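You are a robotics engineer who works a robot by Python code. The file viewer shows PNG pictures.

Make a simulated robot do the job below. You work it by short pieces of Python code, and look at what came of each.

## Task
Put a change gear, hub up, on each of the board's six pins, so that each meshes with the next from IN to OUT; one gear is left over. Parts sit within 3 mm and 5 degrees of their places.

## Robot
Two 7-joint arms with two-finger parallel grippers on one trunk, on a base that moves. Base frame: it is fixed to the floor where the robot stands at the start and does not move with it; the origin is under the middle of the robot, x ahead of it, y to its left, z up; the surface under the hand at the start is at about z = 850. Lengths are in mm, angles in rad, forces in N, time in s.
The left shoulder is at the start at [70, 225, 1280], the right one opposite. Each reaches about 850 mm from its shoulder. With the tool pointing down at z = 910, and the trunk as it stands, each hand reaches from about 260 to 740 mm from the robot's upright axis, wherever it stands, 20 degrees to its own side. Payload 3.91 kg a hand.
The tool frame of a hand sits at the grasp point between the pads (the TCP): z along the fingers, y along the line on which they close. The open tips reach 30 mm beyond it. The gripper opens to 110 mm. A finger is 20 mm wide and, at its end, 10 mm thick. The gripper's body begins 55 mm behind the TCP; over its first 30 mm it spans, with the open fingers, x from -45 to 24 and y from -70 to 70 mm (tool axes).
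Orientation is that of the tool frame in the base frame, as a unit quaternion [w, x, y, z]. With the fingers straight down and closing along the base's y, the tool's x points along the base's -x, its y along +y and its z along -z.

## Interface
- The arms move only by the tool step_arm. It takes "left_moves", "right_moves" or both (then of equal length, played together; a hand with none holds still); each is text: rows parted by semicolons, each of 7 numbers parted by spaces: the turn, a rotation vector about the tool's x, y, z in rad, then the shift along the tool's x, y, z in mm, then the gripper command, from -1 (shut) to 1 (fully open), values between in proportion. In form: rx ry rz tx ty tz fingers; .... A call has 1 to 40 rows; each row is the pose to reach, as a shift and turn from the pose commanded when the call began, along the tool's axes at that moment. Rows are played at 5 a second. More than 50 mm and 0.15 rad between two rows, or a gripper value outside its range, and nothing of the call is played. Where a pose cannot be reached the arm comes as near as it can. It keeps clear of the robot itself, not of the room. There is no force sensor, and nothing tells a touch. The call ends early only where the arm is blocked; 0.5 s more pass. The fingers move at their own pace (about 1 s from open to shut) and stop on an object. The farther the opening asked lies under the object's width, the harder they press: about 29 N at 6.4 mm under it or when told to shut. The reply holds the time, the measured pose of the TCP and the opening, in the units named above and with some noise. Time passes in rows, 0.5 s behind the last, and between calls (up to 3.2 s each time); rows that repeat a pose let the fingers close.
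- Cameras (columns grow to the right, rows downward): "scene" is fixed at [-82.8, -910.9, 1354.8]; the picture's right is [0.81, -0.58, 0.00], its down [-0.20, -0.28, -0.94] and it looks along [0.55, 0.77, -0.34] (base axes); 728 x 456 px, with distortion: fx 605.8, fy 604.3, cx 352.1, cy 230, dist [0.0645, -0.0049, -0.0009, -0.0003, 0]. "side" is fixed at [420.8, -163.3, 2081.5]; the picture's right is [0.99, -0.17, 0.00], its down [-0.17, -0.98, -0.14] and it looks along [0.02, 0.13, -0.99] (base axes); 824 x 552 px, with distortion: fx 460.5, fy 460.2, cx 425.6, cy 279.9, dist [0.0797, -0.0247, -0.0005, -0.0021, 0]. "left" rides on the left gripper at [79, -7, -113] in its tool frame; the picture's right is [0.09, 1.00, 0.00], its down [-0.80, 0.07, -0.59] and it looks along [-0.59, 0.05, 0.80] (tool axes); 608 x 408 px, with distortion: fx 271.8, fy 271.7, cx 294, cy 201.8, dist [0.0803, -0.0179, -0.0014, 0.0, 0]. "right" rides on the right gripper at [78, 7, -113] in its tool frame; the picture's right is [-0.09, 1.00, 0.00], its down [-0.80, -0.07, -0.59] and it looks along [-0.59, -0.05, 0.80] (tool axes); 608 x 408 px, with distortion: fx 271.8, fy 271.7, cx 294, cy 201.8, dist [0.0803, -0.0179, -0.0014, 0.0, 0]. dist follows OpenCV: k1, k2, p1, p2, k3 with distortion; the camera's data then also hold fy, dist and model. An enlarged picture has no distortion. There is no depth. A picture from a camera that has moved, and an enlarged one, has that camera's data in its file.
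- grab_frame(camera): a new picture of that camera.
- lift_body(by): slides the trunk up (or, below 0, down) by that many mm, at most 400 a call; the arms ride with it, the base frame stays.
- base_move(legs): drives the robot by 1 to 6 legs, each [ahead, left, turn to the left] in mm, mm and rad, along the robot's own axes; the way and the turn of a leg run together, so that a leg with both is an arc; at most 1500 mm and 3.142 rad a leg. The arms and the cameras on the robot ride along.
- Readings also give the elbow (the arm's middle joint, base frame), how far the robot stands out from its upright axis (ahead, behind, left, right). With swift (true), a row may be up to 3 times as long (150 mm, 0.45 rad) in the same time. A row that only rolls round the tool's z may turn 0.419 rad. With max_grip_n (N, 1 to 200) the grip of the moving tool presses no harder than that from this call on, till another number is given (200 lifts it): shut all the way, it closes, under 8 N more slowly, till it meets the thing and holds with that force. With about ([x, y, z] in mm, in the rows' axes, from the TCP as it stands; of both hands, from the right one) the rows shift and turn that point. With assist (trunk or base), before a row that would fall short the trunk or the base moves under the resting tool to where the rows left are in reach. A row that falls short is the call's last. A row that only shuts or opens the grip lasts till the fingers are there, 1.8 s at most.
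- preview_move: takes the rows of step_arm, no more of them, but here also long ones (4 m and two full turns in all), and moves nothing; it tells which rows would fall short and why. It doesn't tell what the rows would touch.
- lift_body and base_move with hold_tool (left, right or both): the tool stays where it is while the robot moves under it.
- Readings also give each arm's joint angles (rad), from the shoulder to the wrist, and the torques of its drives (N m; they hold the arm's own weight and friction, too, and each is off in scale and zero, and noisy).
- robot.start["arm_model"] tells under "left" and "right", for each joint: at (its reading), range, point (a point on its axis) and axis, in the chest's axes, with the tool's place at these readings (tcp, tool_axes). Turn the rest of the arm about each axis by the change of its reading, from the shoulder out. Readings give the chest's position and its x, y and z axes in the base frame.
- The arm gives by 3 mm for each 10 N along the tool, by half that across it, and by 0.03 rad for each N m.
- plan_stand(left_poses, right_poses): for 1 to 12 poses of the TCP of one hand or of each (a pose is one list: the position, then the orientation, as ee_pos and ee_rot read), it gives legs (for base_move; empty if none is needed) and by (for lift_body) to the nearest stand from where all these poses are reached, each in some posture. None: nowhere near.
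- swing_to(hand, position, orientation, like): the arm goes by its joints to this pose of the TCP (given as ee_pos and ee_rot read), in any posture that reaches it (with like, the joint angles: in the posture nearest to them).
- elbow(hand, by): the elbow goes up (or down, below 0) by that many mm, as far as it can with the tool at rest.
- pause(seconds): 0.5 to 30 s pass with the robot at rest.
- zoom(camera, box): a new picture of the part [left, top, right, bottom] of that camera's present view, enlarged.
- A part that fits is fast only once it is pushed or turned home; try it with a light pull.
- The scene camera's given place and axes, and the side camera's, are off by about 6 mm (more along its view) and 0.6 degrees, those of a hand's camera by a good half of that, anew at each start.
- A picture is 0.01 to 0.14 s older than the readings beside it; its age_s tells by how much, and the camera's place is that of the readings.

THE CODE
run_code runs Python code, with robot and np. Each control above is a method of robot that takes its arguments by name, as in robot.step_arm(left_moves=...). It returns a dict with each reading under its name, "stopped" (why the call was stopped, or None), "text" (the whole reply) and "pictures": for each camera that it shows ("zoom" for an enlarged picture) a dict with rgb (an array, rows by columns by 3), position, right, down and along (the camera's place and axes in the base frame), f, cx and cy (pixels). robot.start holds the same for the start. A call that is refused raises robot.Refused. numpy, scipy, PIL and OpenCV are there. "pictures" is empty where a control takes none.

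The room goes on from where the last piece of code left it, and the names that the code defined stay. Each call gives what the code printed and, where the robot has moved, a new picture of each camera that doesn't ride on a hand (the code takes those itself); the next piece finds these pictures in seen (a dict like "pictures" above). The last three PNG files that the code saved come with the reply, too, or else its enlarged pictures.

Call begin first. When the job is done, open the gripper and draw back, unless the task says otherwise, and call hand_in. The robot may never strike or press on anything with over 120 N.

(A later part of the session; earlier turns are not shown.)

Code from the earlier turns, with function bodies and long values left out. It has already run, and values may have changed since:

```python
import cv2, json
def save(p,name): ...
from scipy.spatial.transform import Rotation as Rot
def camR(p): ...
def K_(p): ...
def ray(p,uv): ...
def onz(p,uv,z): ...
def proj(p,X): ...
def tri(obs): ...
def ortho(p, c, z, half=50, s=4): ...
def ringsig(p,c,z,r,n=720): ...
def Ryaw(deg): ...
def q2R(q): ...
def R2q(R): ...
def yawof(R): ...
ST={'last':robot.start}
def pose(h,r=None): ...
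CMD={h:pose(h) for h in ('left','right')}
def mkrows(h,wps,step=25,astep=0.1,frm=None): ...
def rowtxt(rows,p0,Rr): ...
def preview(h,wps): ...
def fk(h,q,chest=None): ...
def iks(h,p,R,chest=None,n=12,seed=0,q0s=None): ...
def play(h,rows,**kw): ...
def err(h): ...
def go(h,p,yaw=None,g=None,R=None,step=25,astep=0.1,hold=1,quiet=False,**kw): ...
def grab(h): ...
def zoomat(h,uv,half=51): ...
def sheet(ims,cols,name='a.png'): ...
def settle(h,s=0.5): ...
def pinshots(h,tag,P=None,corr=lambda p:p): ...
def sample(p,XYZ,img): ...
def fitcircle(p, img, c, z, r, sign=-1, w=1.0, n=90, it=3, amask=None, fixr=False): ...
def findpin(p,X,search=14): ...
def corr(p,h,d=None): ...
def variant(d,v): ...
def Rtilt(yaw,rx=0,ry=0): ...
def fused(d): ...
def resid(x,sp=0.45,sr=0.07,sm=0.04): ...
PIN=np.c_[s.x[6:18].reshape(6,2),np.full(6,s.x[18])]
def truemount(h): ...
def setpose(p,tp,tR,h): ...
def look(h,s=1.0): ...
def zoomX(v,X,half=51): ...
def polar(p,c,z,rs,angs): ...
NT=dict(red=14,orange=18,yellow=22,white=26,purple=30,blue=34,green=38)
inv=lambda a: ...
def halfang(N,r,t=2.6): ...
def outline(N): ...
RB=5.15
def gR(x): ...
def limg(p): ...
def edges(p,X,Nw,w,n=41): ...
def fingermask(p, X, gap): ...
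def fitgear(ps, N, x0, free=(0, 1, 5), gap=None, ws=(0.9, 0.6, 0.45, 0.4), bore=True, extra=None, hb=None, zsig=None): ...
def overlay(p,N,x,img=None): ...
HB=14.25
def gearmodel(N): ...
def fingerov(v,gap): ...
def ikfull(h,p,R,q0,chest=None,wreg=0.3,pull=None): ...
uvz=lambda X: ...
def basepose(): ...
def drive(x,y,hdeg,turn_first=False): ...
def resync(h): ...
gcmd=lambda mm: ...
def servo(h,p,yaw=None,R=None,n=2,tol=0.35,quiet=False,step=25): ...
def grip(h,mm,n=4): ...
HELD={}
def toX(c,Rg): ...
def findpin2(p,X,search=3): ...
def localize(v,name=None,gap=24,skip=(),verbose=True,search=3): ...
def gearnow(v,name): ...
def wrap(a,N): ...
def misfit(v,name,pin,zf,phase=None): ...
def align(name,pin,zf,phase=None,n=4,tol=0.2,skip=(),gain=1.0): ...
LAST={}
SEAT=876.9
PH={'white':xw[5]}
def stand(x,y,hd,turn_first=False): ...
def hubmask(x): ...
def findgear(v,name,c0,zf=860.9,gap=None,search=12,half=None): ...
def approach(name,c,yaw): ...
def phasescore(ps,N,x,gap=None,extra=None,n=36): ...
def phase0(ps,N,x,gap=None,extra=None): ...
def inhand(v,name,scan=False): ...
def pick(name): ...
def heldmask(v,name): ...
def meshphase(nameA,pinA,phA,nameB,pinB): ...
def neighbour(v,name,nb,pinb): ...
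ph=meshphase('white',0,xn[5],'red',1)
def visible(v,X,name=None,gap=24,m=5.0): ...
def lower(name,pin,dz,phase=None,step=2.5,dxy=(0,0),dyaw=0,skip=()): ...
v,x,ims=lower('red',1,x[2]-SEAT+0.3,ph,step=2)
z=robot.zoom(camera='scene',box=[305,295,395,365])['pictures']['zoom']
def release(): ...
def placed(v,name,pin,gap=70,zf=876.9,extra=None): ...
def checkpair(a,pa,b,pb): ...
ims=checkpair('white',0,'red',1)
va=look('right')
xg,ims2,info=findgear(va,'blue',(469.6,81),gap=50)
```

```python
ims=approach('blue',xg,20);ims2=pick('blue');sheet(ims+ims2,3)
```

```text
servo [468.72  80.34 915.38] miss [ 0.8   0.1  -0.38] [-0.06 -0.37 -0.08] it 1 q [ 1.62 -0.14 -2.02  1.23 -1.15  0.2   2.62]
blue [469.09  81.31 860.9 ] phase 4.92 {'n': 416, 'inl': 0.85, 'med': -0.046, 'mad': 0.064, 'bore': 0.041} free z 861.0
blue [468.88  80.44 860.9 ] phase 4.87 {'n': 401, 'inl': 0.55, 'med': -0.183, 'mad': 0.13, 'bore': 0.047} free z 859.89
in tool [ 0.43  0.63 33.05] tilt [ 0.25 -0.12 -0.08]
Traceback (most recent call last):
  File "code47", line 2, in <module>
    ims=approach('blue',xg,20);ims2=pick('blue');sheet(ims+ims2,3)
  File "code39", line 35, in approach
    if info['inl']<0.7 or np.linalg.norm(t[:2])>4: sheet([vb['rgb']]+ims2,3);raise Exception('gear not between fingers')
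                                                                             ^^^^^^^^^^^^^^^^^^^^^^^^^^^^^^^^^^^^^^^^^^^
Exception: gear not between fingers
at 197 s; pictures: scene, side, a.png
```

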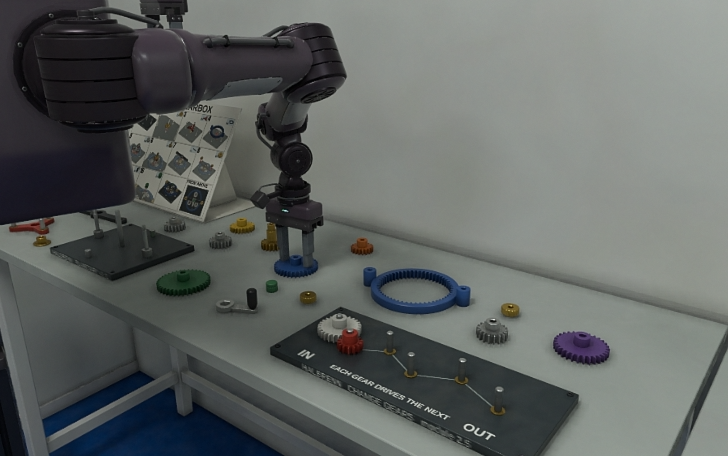

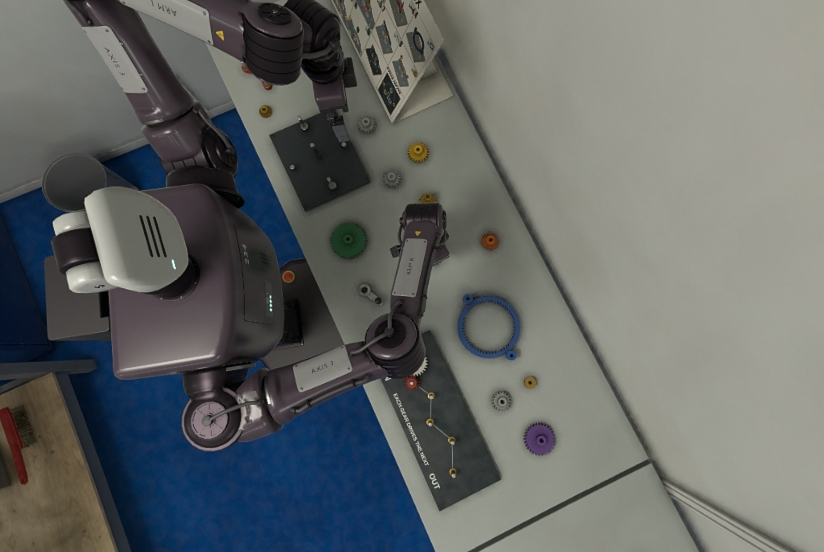

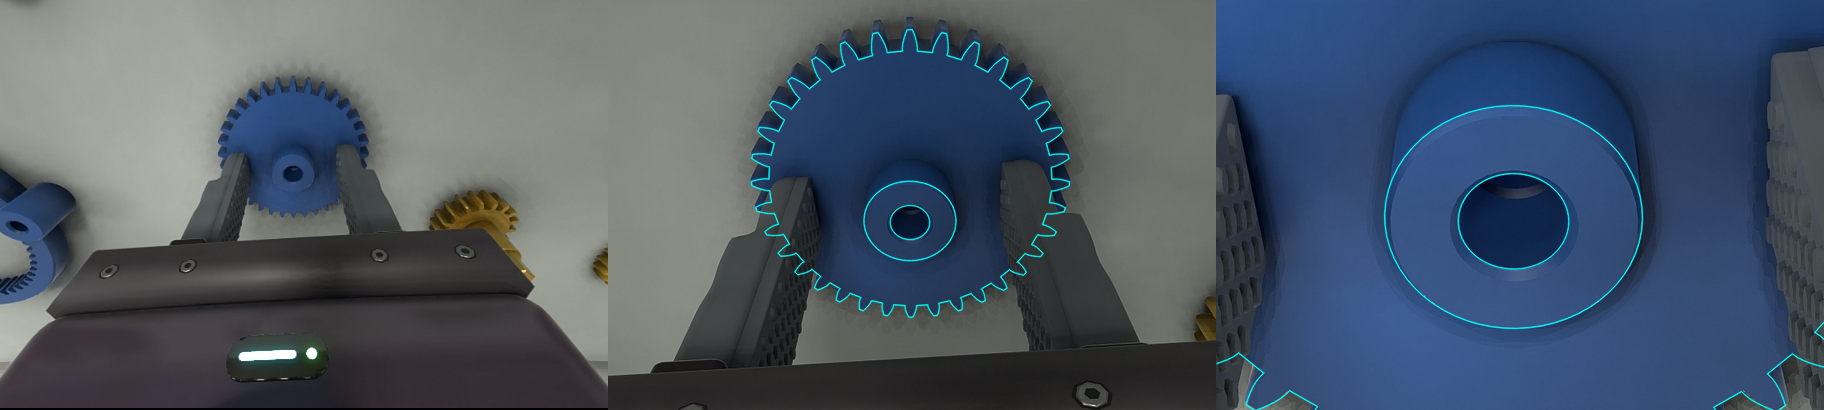

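```python
import inspect
def findgear(v,name,c0,zf=860.7,gap=None,search=12,half=None):
    N=NT[name];rp=1.25*N
    dist=np.linalg.norm(np.r_[c0[:2],zf]-v['position']);half=half or max(51,int((rp+12)/dist*272*1.6))
    zb=zoomX(v,np.r_[c0[:2],zf+3],half);zh=zoomX(v,np.r_[c0[:2],zf+10])
    s=8;X=np.r_[c0[:2],zf+HB];o=ortho(zh,X,X[2],search+13,s).astype(float);b=np.log(o.sum(2)+20)
    yy,xx=np.mgrid[-70:71,-70:71];rr=np.hypot(xx,yy)/s
    k=((rr>6)&(rr<8.5))/((rr>6)&(rr<8.5)).sum()-((rr>2.5)&(rr<5))/((rr>2.5)&(rr<5)).sum()
    m=cv2.filter2D(b,-1,k)[104:-104,104:-104];i,j=np.unravel_index(m.argmax(),m.shape)
    c=(X[0]+(j+.5)/s-search,X[1]-((i+.5)/s-search))
    c=fitcircle(zh,np.log(zh['rgb'].sum(2)+20.),c,X[2],RB,sign=1,w=0.9)[0]
    x=np.array([c[0],c[1],zf,0,0,0.]);hm=hubmask(x.copy());x[5]=phase0([zb,zh],N,x,gap,hm)
    x,info=fitgear([zb,zh],N,x,free=(0,1,5),gap=gap,extra=hm)
    y,info2=fitgear([zb,zh],N,x,free=(0,1,2,5),gap=gap,extra=hm,ws=(0.5,0.4))
    print(name,x[:3],'phase',round(np.degrees(x[5]),2),info2,'free z',round(y[2],2))
    if N>=26: x=y
    else: x=0.5*(x+y)
    return x,[overlay(zb,N,x),overlay(zh,N,x)],info2
vb=look('right',0.5);x3,ims,info=findgear(vb,'blue',xg,gap=50)
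go('right',CMD['right'][0]+0.8*(x3[:3]+[0,0,32.2]-vb['tp']),quiet=True)
vb=look('right',0.5);x3,ims,info=findgear(vb,'blue',xg,gap=50);t=vb['tR'].T@(x3[:3]-vb['tp']);print(t)
assert np.linalg.norm(t[:2])<1.5
HELD.clear();HELD['blue']=(t,vb['tR'].T@gR(x3))
ims2=pick('blue');sheet(ims2,3)
```

```text
blue [469.    80.48 860.7 ] phase 4.89 {'n': 402, 'inl': 0.84, 'med': -0.052, 'mad': 0.065, 'bore': 0.045} free z 859.95
blue [469.99  80.91 860.7 ] phase 4.87 {'n': 391, 'inl': 0.82, 'med': -0.046, 'mad': 0.07, 'bore': 0.047} free z 861.17
[ 0.42 -0.21 32.26]
gap 29.4
gap 23.1
held blue [ 0.03 -0.05 31.83] tilt in tool [-0.18 -0.02] free fit [ 0.03 -0.05 31.83] [-0.18 -0.02] {'n': 627, 'inl': 0.86, 'med': -0.049, 'mad': 0.051, 'bore': 0.021}
at 204 s; pictures: scene, side, a.png
```

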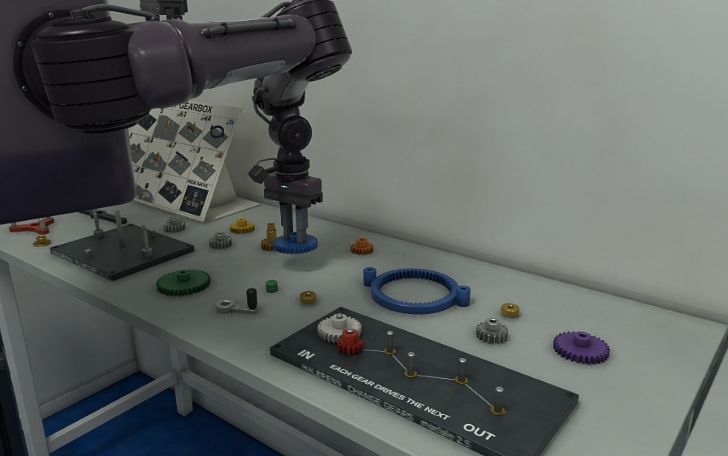

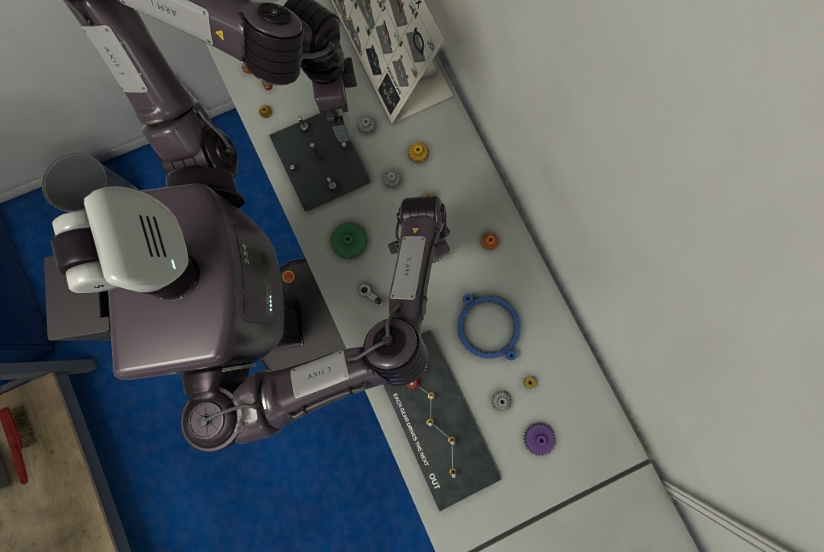

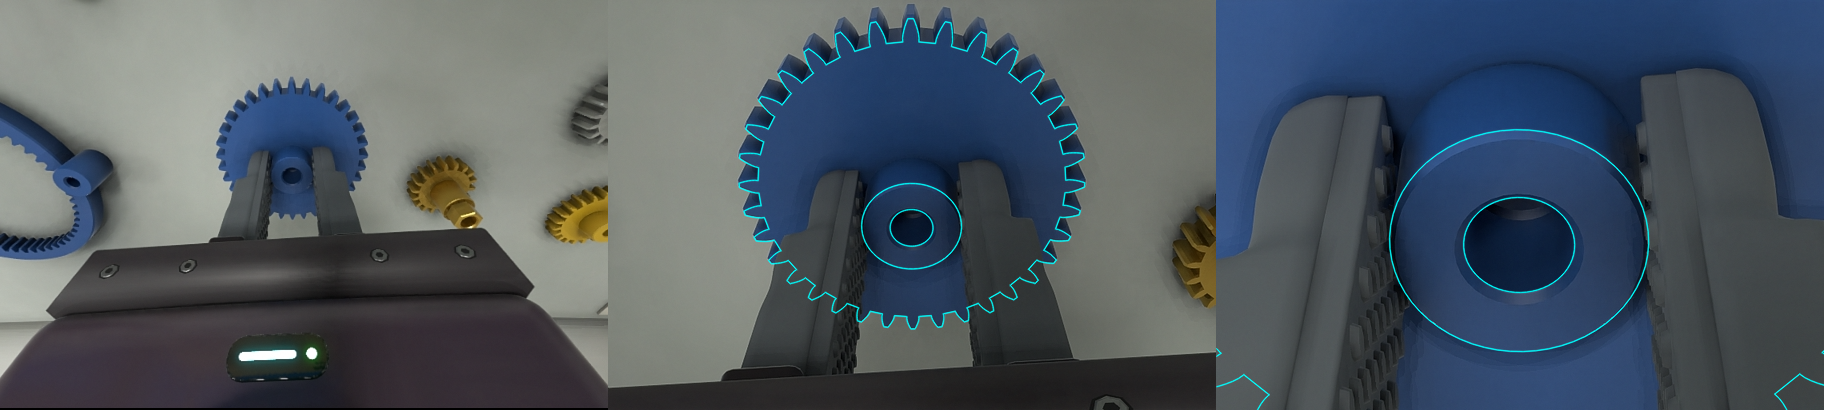

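```python
def align(name,pin,zf,phase=None,n=4,tol=0.45,skip=(),gain=1.0):
    h='right'
    for k in range(n+1):
        v=localize(look(h,0.8),name,skip=skip);x,dp,dr,b=misfit(v,name,pin,zf,phase)
        print('  miss',dp,np.degrees(dr));LAST.update(dp=dp,dr=dr)
        if k==n or (np.abs(dp[:2]).max()<tol and abs(dp[2])<1 and np.degrees(np.abs(dr[:2]).max())<0.3 and abs(dr[2])*1.25*NT[name]<0.3): break
        g=1.0 if k==0 else 0.6
        dR=Rot.from_rotvec(dr*g).as_matrix();newtp=b+dp*g+dR@(v['tp']-b)
        go(h,CMD[h][0]+newtp-v['tp'],R=dR@CMD[h][1],quiet=True,step=8,astep=0.05)
    return v
def hover(name,pin,nb,yaw=20):
    go('right',(PIN[pin][0]+15,PIN[pin][1]-5,985),yaw,quiet=True)
    v=localize(look('right'),name);x,ims=inhand(v,name);xn,ims2=neighbour(v,name,nb,pin-1)
    ph=meshphase(nb,pin-1,xn[5],name,pin);print('need turn',np.degrees(wrap(ph-x[5],NT[name])))
    return ph,[v['rgb'],ims2[0]]
go('right',CMD['right'][0]+[0,-10,55],quiet=True)
ph,ims=hover('blue',2,'red')
v=align('blue',2,917,ph,n=1);v=align('blue',2,912,ph,n=4)
z=robot.zoom(camera='scene',box=[335,290,435,365])['pictures']['zoom']
sheet(ims+[v['rgb'],z['rgb']],2)
```

```text
loc pins [1, 3, 4] shift [-0.2   0.11  0.73] rot [-0.02 -0.01 -0.09] cost 2.8
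held blue [ 0.04 -0.05 31.82] tilt in tool [-0.18 -0.03] free fit [ 0.04 -0.05 31.82] [-0.18 -0.03] {'n': 626, 'inl': 0.88, 'med': -0.034, 'mad': 0.046, 'bore': 0.024}
placed red off [0.02 0.13] free z 876.38 phase -3.13 {'n': 216, 'inl': 0.89, 'med': -0.036, 'mad': 0.048}
   phase change since last 0.1053549935653714
need turn 3.2521993476667834
loc pins [1, 3, 4] shift [-0.17  0.12  0.7 ] rot [-0.02 -0.01 -0.09] cost 2.6
  miss [-14.15   5.16 -35.6 ] [-0.47 -0.48  3.25]
loc pins [1, 3, 4] shift [0.28 0.63 0.12] rot [-0.01 -0.02 -0.  ] cost 1.3
  miss [-0.43  0.2   1.01] [0.11 0.11 0.21]
loc pins [1, 3, 4] shift [0.29 0.66 0.11] rot [-0.01 -0.02 -0.  ] cost 1.5
  miss [-0.44  0.17 -3.99] [0.11 0.11 0.21]
loc pins [1, 3, 4] shift [-0.88  0.04  0.03] rot [-0.01  0.01 -0.02] cost 1.8
  miss [ 0.11  0.07 -0.26] [ 0.02  0.16 -0.29]
at 216 s; pictures: scene, side, a.png
```

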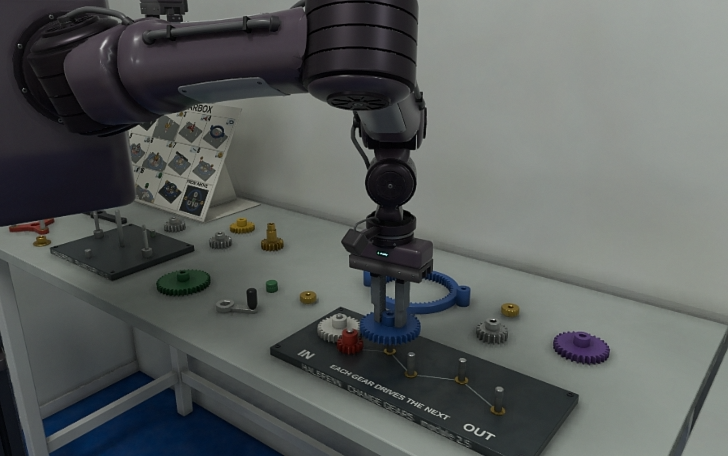

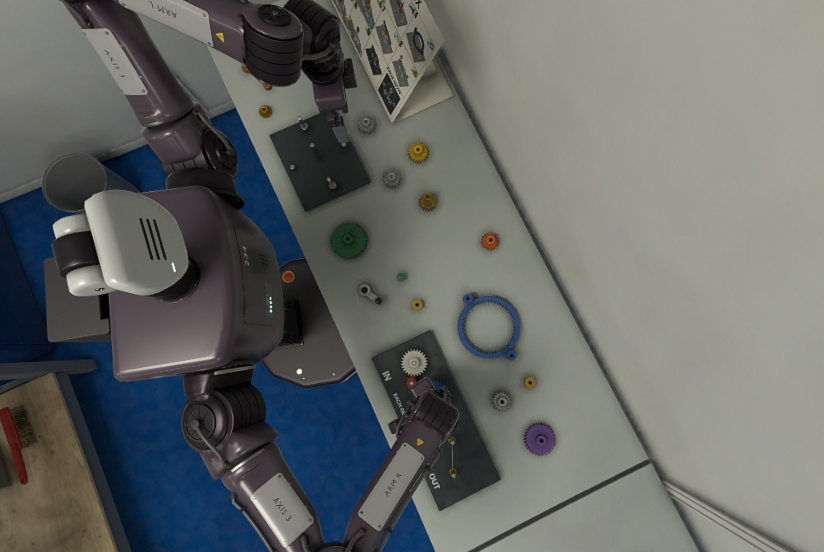

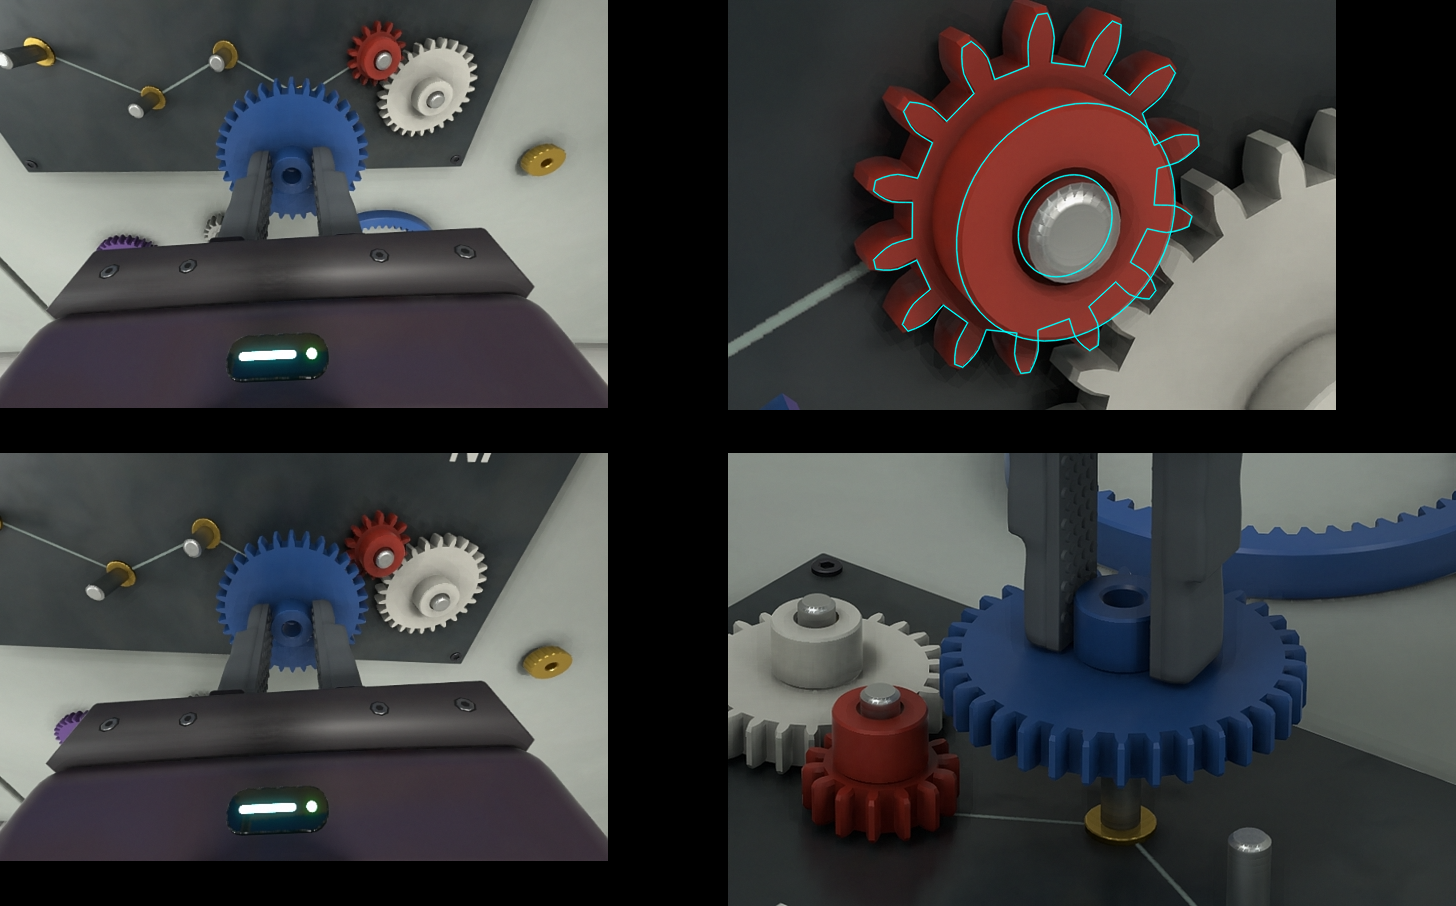

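```python
def insert(name,pin,ph,v):
    x=gearnow(v,name);lag0=(v['tp']-CMD['right'][0])[2];dxy=0.4*LAST['dp'][:2];dy=0.5*LAST['dr'][2]
    for zt,st in((903,2.5),(891.5,2.5),(885,1.5),(SEAT-0.4,2)):
        v,x,ims=lower(name,pin,x[2]-zt,ph,step=st,dxy=dxy,dyaw=dy);dxy=0.3*LAST['dp'][:2];dy=0.5*LAST['dr'][2] if zt>890 else 0
        if x[2]-zt>2.0: print('HELD UP at',x[2]);break
    return v,x,ims
v,x,ims=insert('blue',2,ph,v)
z=robot.zoom(camera='scene',box=[335,300,435,375])['pictures']['zoom']
sheet([ims[0],z['rgb']],2)
```

```text
loc pins [1, 3, 4] shift [ 0.37  0.15 -0.05] rot [0.02 0.01 0.01] cost 0.5
held blue [ 0.05 -0.05 31.8 ] tilt in tool [-0.2  -0.04] free fit [ 0.05 -0.05 31.8 ] [-0.2  -0.04] {'n': 626, 'inl': 0.85, 'med': -0.035, 'mad': 0.056, 'bore': 0.041}
>> face z 904.03 miss [  0.39   0.17 -27.13] [0.02 0.03 0.16] tcp-cmd [-0.68 -0.74 -0.33] torq [11.26, -1.33, 4.64, -0.06, -0.03, 0.09, 0.06]
loc pins [1, 3, 4] shift [-0.51  0.5   0.32] rot [ 0.02  0.01 -0.03] cost 1.5
held blue [ 0.04 -0.05 31.78] tilt in tool [-0.12 -0.05] free fit [ 0.04 -0.05 31.78] [-0.12 -0.05] {'n': 626, 'inl': 0.83, 'med': -0.032, 'mad': 0.059, 'bore': 0.05}
>> face z 890.63 miss [ -0.06  -0.05 -13.73] [ 0.05 -0.01  0.17] tcp-cmd [-0.29 -0.53 -1.21] torq [11.67, -2.02, 5.29, 0.33, 0.66, -0.01, 0.05]
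loc pins [1, 3, 4] shift [-0.31 -0.29 -0.26] rot [ 0.05  0.03 -0.07] cost 1.9
held blue [ 0.04 -0.05 31.78] tilt in tool [-0.1  -0.02] free fit [ 0.04 -0.05 31.78] [-0.1  -0.02] {'n': 626, 'inl': 0.8, 'med': -0.027, 'mad': 0.067, 'bore': 0.068}
>> face z 885.15 miss [ 0.17 -0.14 -8.25] [ 0.1   0.09 -0.27] tcp-cmd [-0.56 -0.39 -1.06] torq [11.51, -2.55, 5.01, 0.44, 0.56, 0.07, 0.07]
loc pins [1, 2, 3, 4] shift [-0.   -0.13  0.58] rot [ 0.05  0.01 -0.08] cost 2.3
held blue [ 0.07 -0.05 31.7 ] tilt in tool [-0.16 -0.02] free fit [ 0.07 -0.05 31.7 ] [-0.16 -0.02] {'n': 584, 'inl': 0.77, 'med': -0.032, 'mad': 0.076, 'bore': 0.181}
>> face z 876.87 miss [ 0.14 -0.11  0.03] [ 0.13 -0.01 -0.28] tcp-cmd [-0.51 -0.36 -0.78] torq [11.57, -1.4, 4.86, 0.75, 0.76, -0.01, 0.03]
at 224 s; pictures: scene, side, a.png
```

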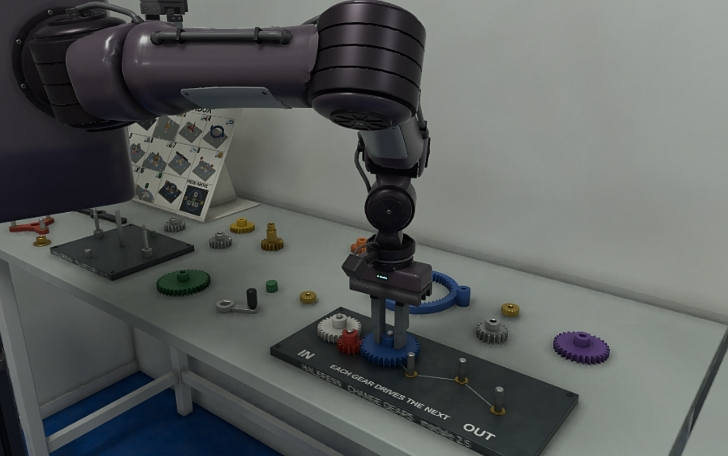

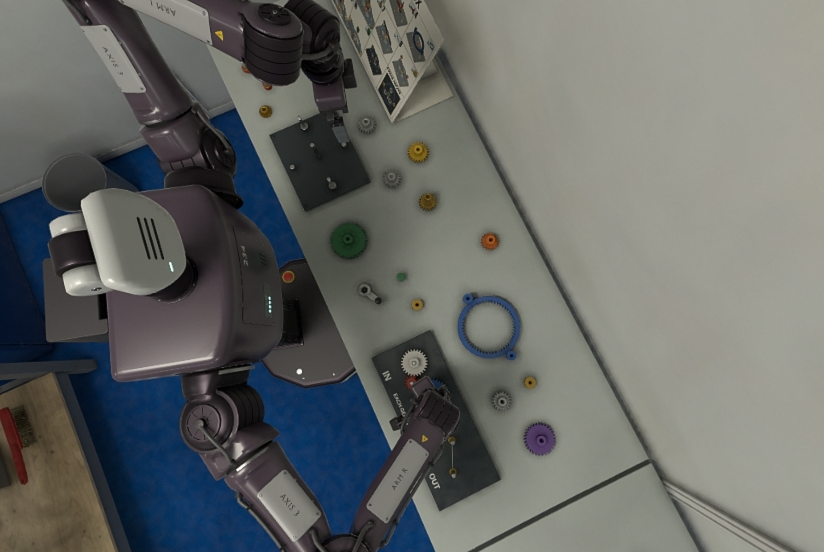

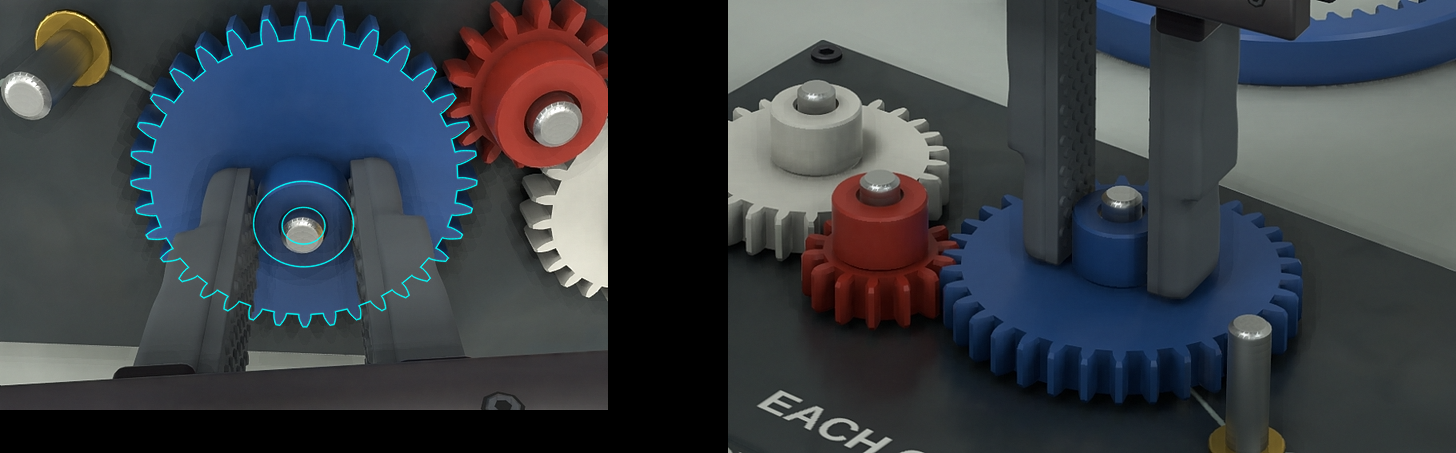

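```python
release();ims=checkpair('red',1,'blue',2)
go('right',(450,-200,1030),10,g=gcmd(50),quiet=True)
stand(60,20,16)
print(preview('right',[((633,78,965),Ryaw(25),0),((633,78,893),Ryaw(25),0)]))
go('right',(633,78,965),25)
va=look('right');xg,ims2,info=findgear(va,'orange',(635,78),gap=50)
sheet(ims+[va['rgb'],ims2[0]],3)
```

```text
gap 33.4
loc pins [1, 2, 3, 4] shift [ 0.2  -0.27  0.07] rot [0.02 0.01 0.  ] cost 0.4
placed red off [0.04 0.15] free z 875.89 phase -3.16 {'n': 236, 'inl': 0.86, 'med': -0.062, 'mad': 0.067}
placed blue off [0.01 0.14] free z 877.13 phase -1.53 {'n': 462, 'inl': 0.89, 'med': -0.007, 'mad': 0.063}
mesh offset mm 0.5741138617584046
base None [60.2, 21.0, 0.279]
left [ 290.6  398.9 1281.6] err (array([-0.68,  0.55, -0.55]), array([-0.13,  0.1 , -0.07]))
right [ 544.1  -46.  1031.4] err (array([ 0.29, -0.35,  1.4 ]), array([0.56, 0.13, 0.09]))
every row is in reach
right at [634.2  79.2 965.1] err [1.2 1.2 0.1] [0.56 0.12 0.29] gap 49.9 q [ 1.75  0.26 -2.09  1.25 -1.16  0.31  2.41]
orange [636.19  79.8  860.7 ] phase -3.99 {'n': 504, 'inl': 0.87, 'med': -0.046, 'mad': 0.052, 'bore': 0.028} free z 860.84
at 238 s; pictures: scene, side, a.png
```

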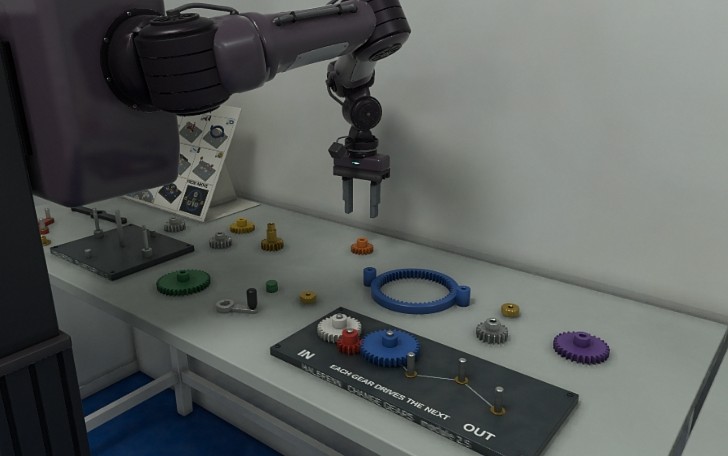

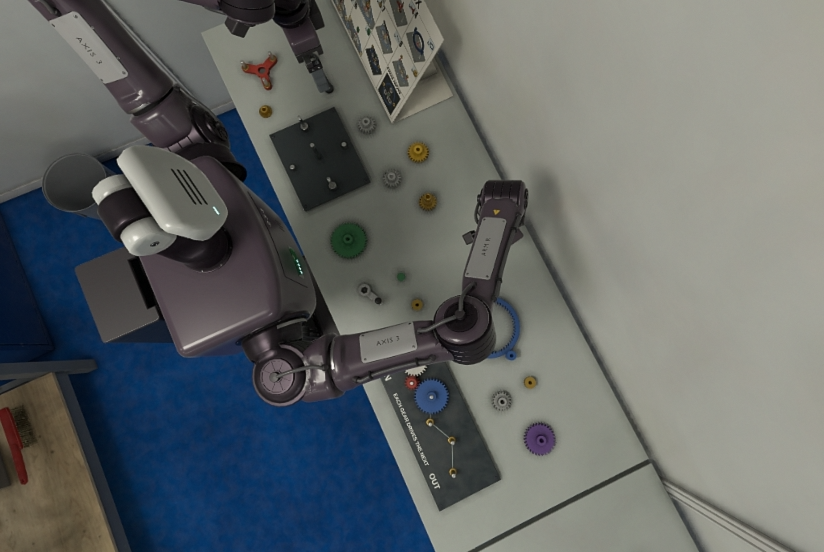

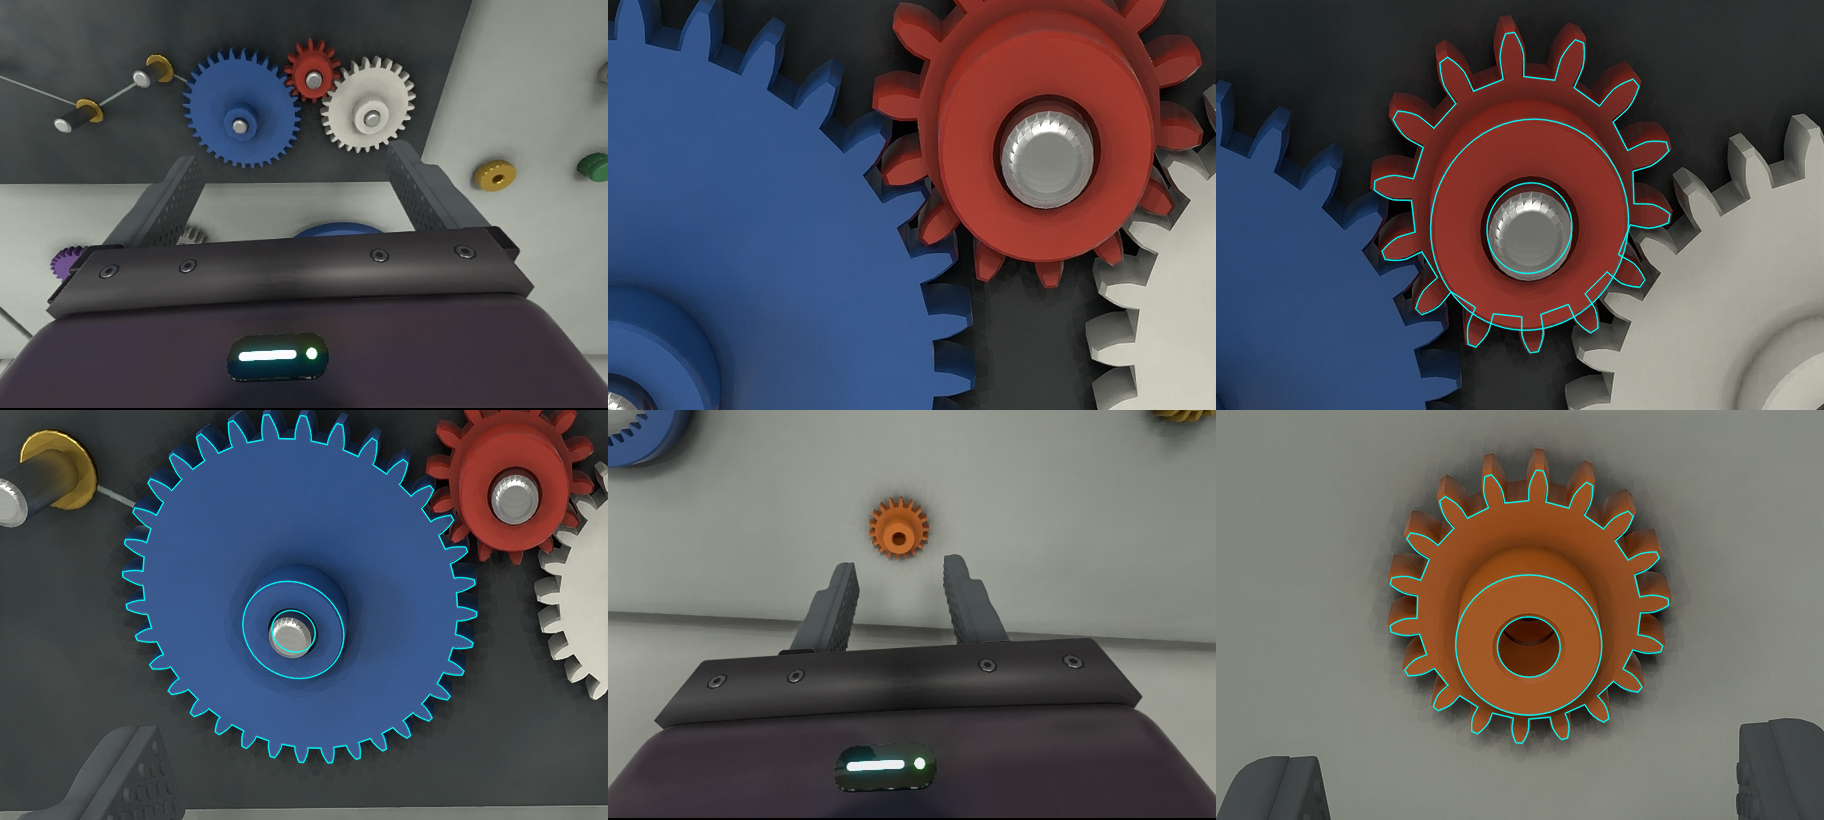

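```python
ims=approach('orange',xg,25);ims2=pick('orange');sheet(ims+ims2,3)
```

```text
servo [636.05  79.44 915.05] miss [ 0.12  0.34 -0.05] [-0.28  0.18  0.21] it 1 q [ 1.64  0.23 -2.11  1.16 -1.1   0.26  2.4 ]
orange [634.64  79.68 860.7 ] phase -3.91 {'n': 422, 'inl': 0.89, 'med': -0.064, 'mad': 0.047, 'bore': 0.03} free z 860.33
orange [635.12  79.49 860.7 ] phase -3.97 {'n': 401, 'inl': 0.88, 'med': -0.062, 'mad': 0.05, 'bore': 0.028} free z 860.01
in tool [ 0.18 -0.02 31.41] tilt [ 0.24 -0.11  0.28]
gap 29.1
gap 22.7
held orange [ 0.46 -0.01 31.41] tilt in tool [ 0.2  -0.17] free fit [-0.02 -0.   32.17] [ 0.32 -0.44] {'n': 217, 'inl': 0.81, 'med': -0.098, 'mad': 0.043, 'bore': 0.02}
at 248 s; pictures: scene, side, a.png
```

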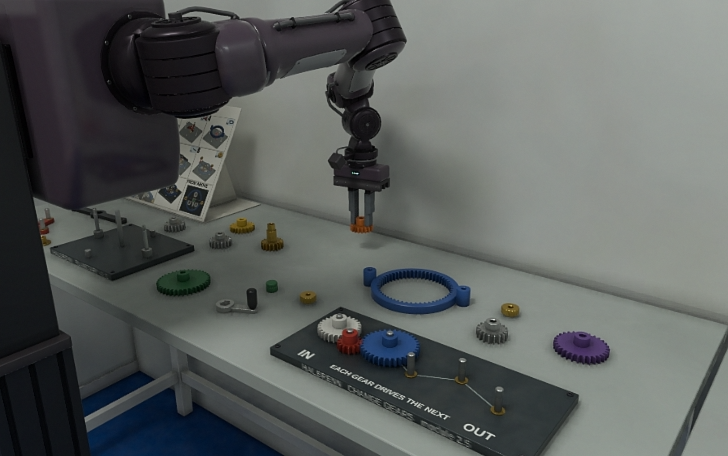

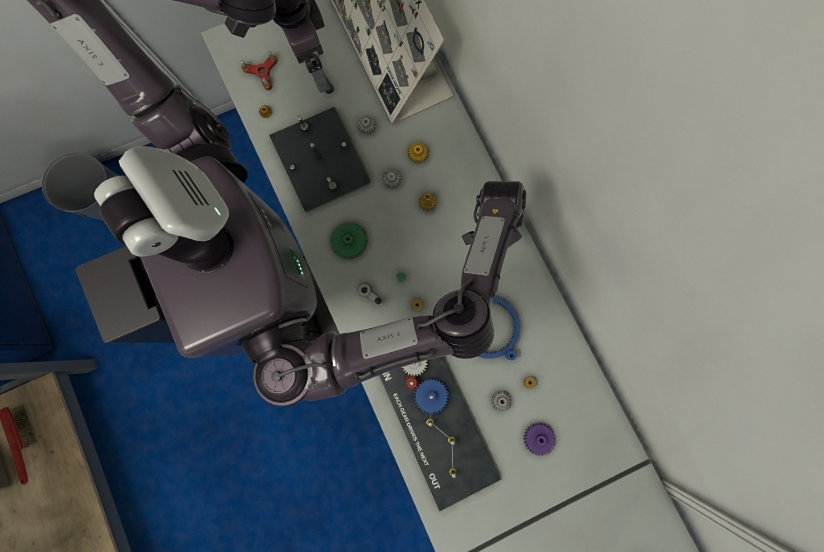

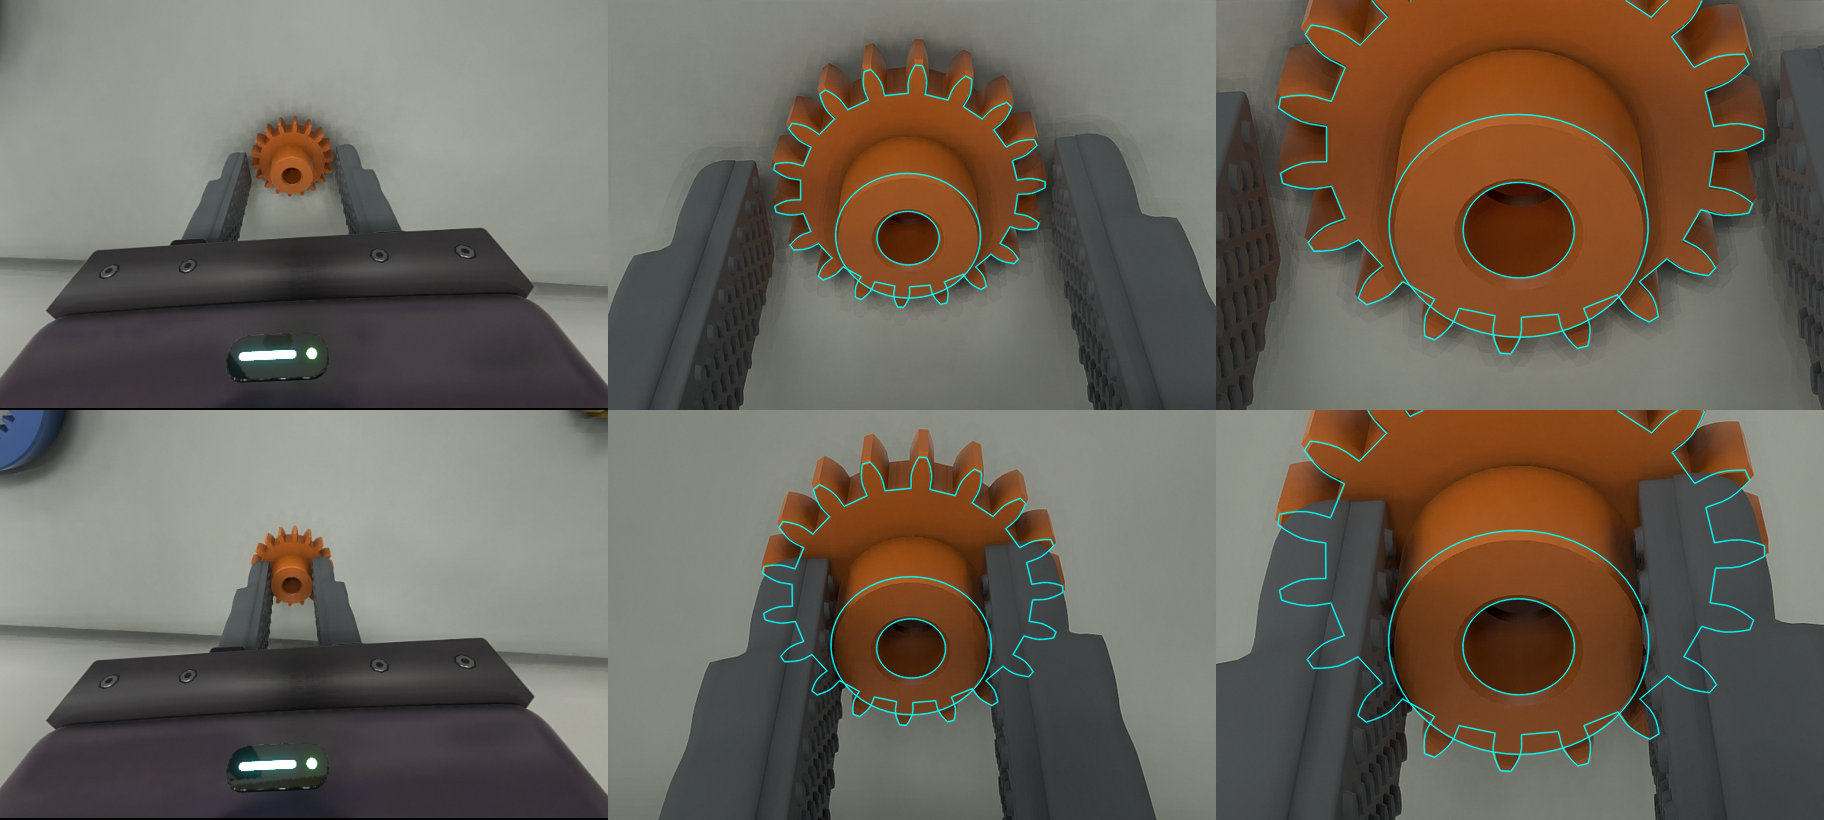

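```python
HELD['orange']=(np.array([0.15,0,31.9]),HELD['orange'][1])
go('right',CMD['right'][0]+[-10,0,70],quiet=True);go('right',(544,-46,1030),26,quiet=True)
stand(0,0,0,turn_first=True)
ph,ims=hover('orange',3,'blue')
v=align('orange',3,917,ph,n=1);v=align('orange',3,912,ph,n=4)
z=robot.zoom(camera='scene',box=[360,310,460,385])['pictures']['zoom']
sheet(ims+[v['rgb'],z['rgb']],2)
```

```text
base None [-6.7, -0.8, 0.001]
left [ 322.4  301.6 1280.5] err (array([ 5.05,  0.69, -1.24]), array([-0.  ,  0.11,  0.06]))
right [ 444.6 -195.9 1029.7] err (array([ 2.96, -0.51, -0.3 ]), array([ 0.59, -0.18, -0.18]))
loc pins [1, 2, 3, 4, 5] shift [ 0.15  0.45 -0.16] rot [0.01 0.01 0.  ] cost 0.6
held orange [ 0.17 -0.03 31.9 ] tilt in tool [ 0.2  -0.17] free fit [ 0.09 -0.01 32.01] [ 0.27 -0.34] {'n': 218, 'inl': 0.86, 'med': -0.067, 'mad': 0.039, 'bore': 0.024}
placed blue off [0.02 0.04] free z 877.21 phase -1.52 {'n': 409, 'inl': 0.88, 'med': -0.01, 'mad': 0.065}
   phase change since last 0.011691962716435217
need turn 7.4802753877552695
loc pins [1, 2, 3, 4, 5] shift [ 0.07  0.46 -0.18] rot [0.01 0.   0.  ] cost 0.7
  miss [-16.69   3.45 -35.45] [-0.66  0.1   7.48]
loc pins [1, 2, 4, 5] shift [ 0.59 -0.2   0.09] rot [-0.02 -0.    0.02] cost 1.1
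  miss [ 1.57 -0.13  0.96] [-0.19  0.2  -0.08]
loc pins [1, 2, 4, 5] shift [ 0.61 -0.2   0.12] rot [-0.01  0.01  0.02] cost 1.2
  miss [ 1.57 -0.24 -4.07] [-0.19  0.18 -0.07]
loc pins [1, 2, 4, 5] shift [0.26 0.3  0.2 ] rot [ 0.02 -0.    0.04] cost 0.8
  miss [-0.09 -0.81  0.2 ] [-0.19  0.21 -0.08]
loc pins [1, 2, 4, 5] shift [-0.48 -0.65  0.33] rot [-0.02 -0.    0.02] cost 1.8
  miss [-0.99 -0.14  0.05] [ 0.17 -0.13 -0.09]
loc pins [1, 2, 4, 5] shift [ 0.06  0.17 -0.56] rot [0.02 0.   0.04] cost 1.2
  miss [ 0.24 -0.05 -0.03] [ 0.18 -0.08 -0.07]
at 267 s; pictures: scene, side, a.png
```

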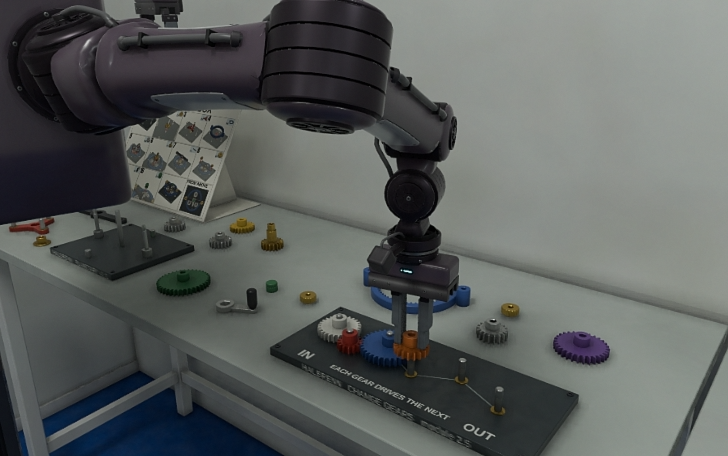

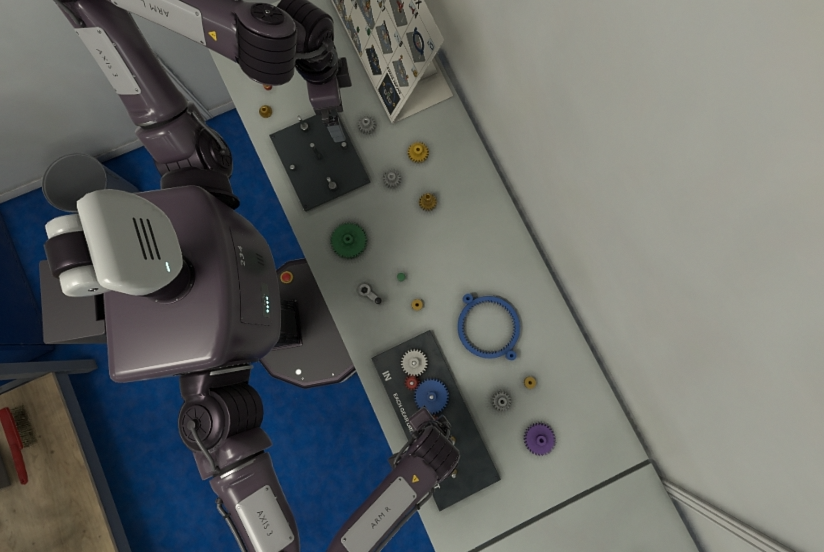

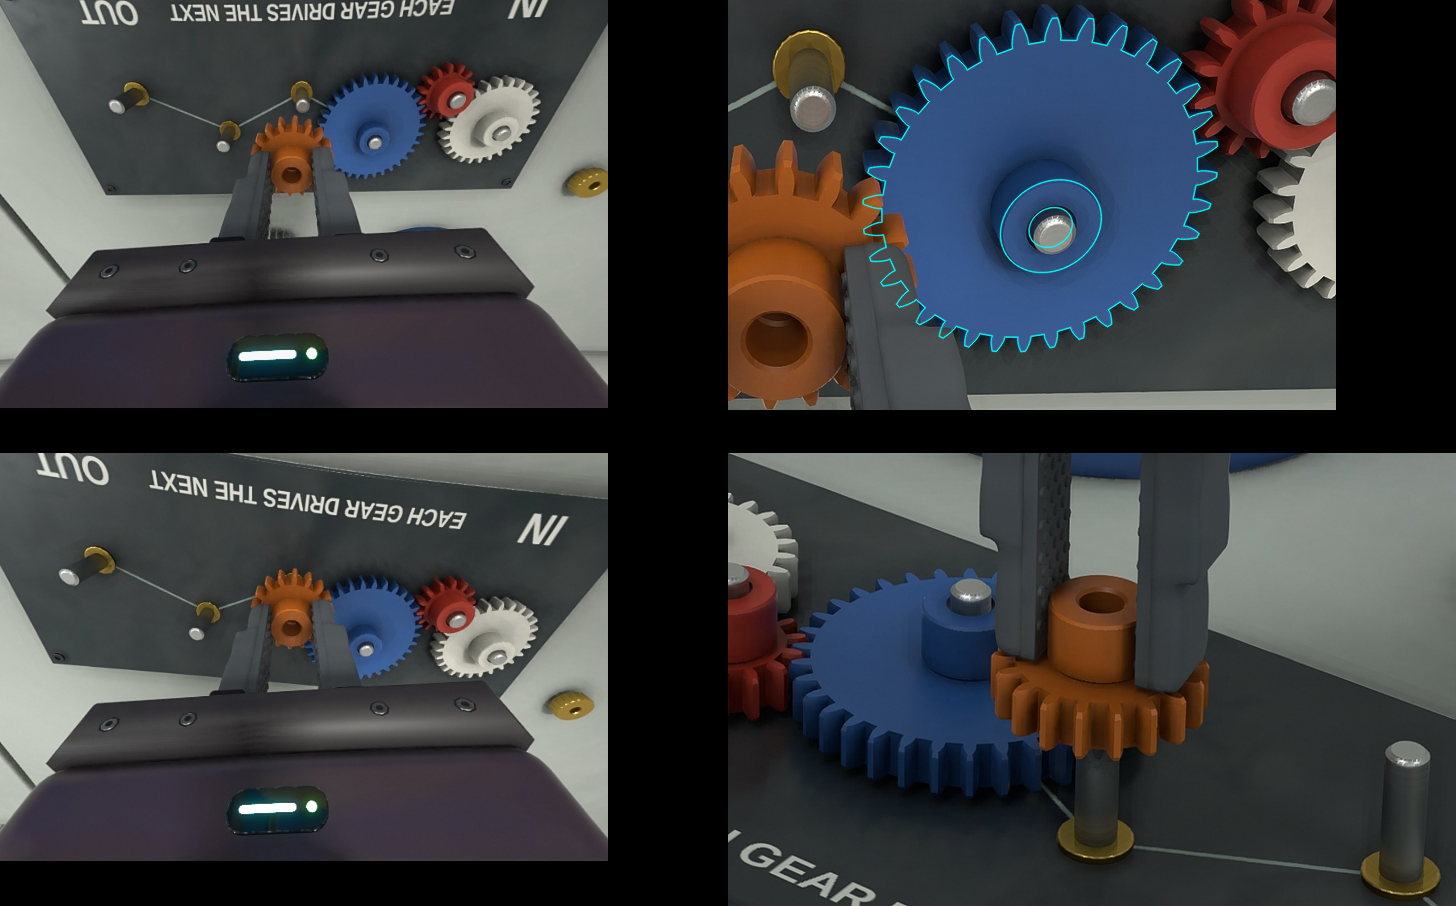

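```python
v,x,ims=insert('orange',3,ph,v)
z=robot.zoom(camera='scene',box=[360,320,460,395])['pictures']['zoom']
sheet([ims[0],z['rgb']],2)
```

```text
loc pins [1, 2, 4, 5] shift [-0.96  0.66 -0.21] rot [ 0.01 -0.03  0.04] cost 3.7
held orange [ 0.16 -0.03 31.9 ] tilt in tool [ 0.2  -0.17] free fit [ 0.06 -0.   32.06] [ 0.25 -0.35] {'n': 221, 'inl': 0.8, 'med': -0.052, 'mad': 0.052, 'bore': 0.03}
>> face z 903.35 miss [  0.41   0.02 -26.45] [ 0.19  0.05 -0.16] tcp-cmd [ 0.15  2.06 -1.35] torq [9.07, -2.89, 3.81, 1.15, -0.39, 0.36, 0.05]
loc pins [1, 2, 4, 5] shift [-0.2   0.12 -0.79] rot [ 0.02 -0.02  0.05] cost 2.1
held orange [ 0.18 -0.02 31.9 ] tilt in tool [ 0.2  -0.17] free fit [ 0.13  0.02 31.85] [ 0.67 -0.33] {'n': 220, 'inl': 0.8, 'med': -0.051, 'mad': 0.075, 'bore': 0.046}
>> face z 891.39 miss [ -0.09   0.04 -14.49] [ 0.18 -0.14 -0.12] tcp-cmd [ 0.69  2.02 -1.46] torq [9.85, -4.33, 5.01, 0.23, 0.5, -0.08, 0.12]
loc pins [1, 2, 4, 5] shift [ 0.15  0.05 -0.38] rot [-0.   -0.04 -0.06] cost 1.5
held orange [ 0.14 -0.05 31.9 ] tilt in tool [ 0.2  -0.17] free fit [ 0.16  0.12 32.78] [-2.8  -1.23] {'n': 221, 'inl': 0.71, 'med': -0.037, 'mad': 0.07, 'bore': 0.057}
>> face z 884.79 miss [-0.09 -0.08 -7.89] [-0.25 -0.    0.4 ] tcp-cmd [ 0.57  1.8  -1.66] torq [10.44, -2.85, 4.87, 0.43, 0.47, -0.02, 0.03]
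loc pins [1, 3, 4, 5] shift [ 0.6  -0.03 -0.19] rot [0.02 0.   0.02] cost 1.3
held orange [ 0.13  0.03 31.9 ] tilt in tool [ 0.2  -0.17] free fit [ 0.6  -0.04 31.87] [-3.16  0.38] {'n': 194, 'inl': 0.62, 'med': -0.044, 'mad': 0.11, 'bore': 0.208}
>> face z 877.48 miss [-0.16 -0.04 -0.58] [-0.24  0.    0.33] tcp-cmd [ 0.68  1.72 -0.69] torq [10.43, -2.08, 5.04, 0.64, 0.59, -0.04, 0.06]
at 276 s; pictures: scene, side, a.png
```

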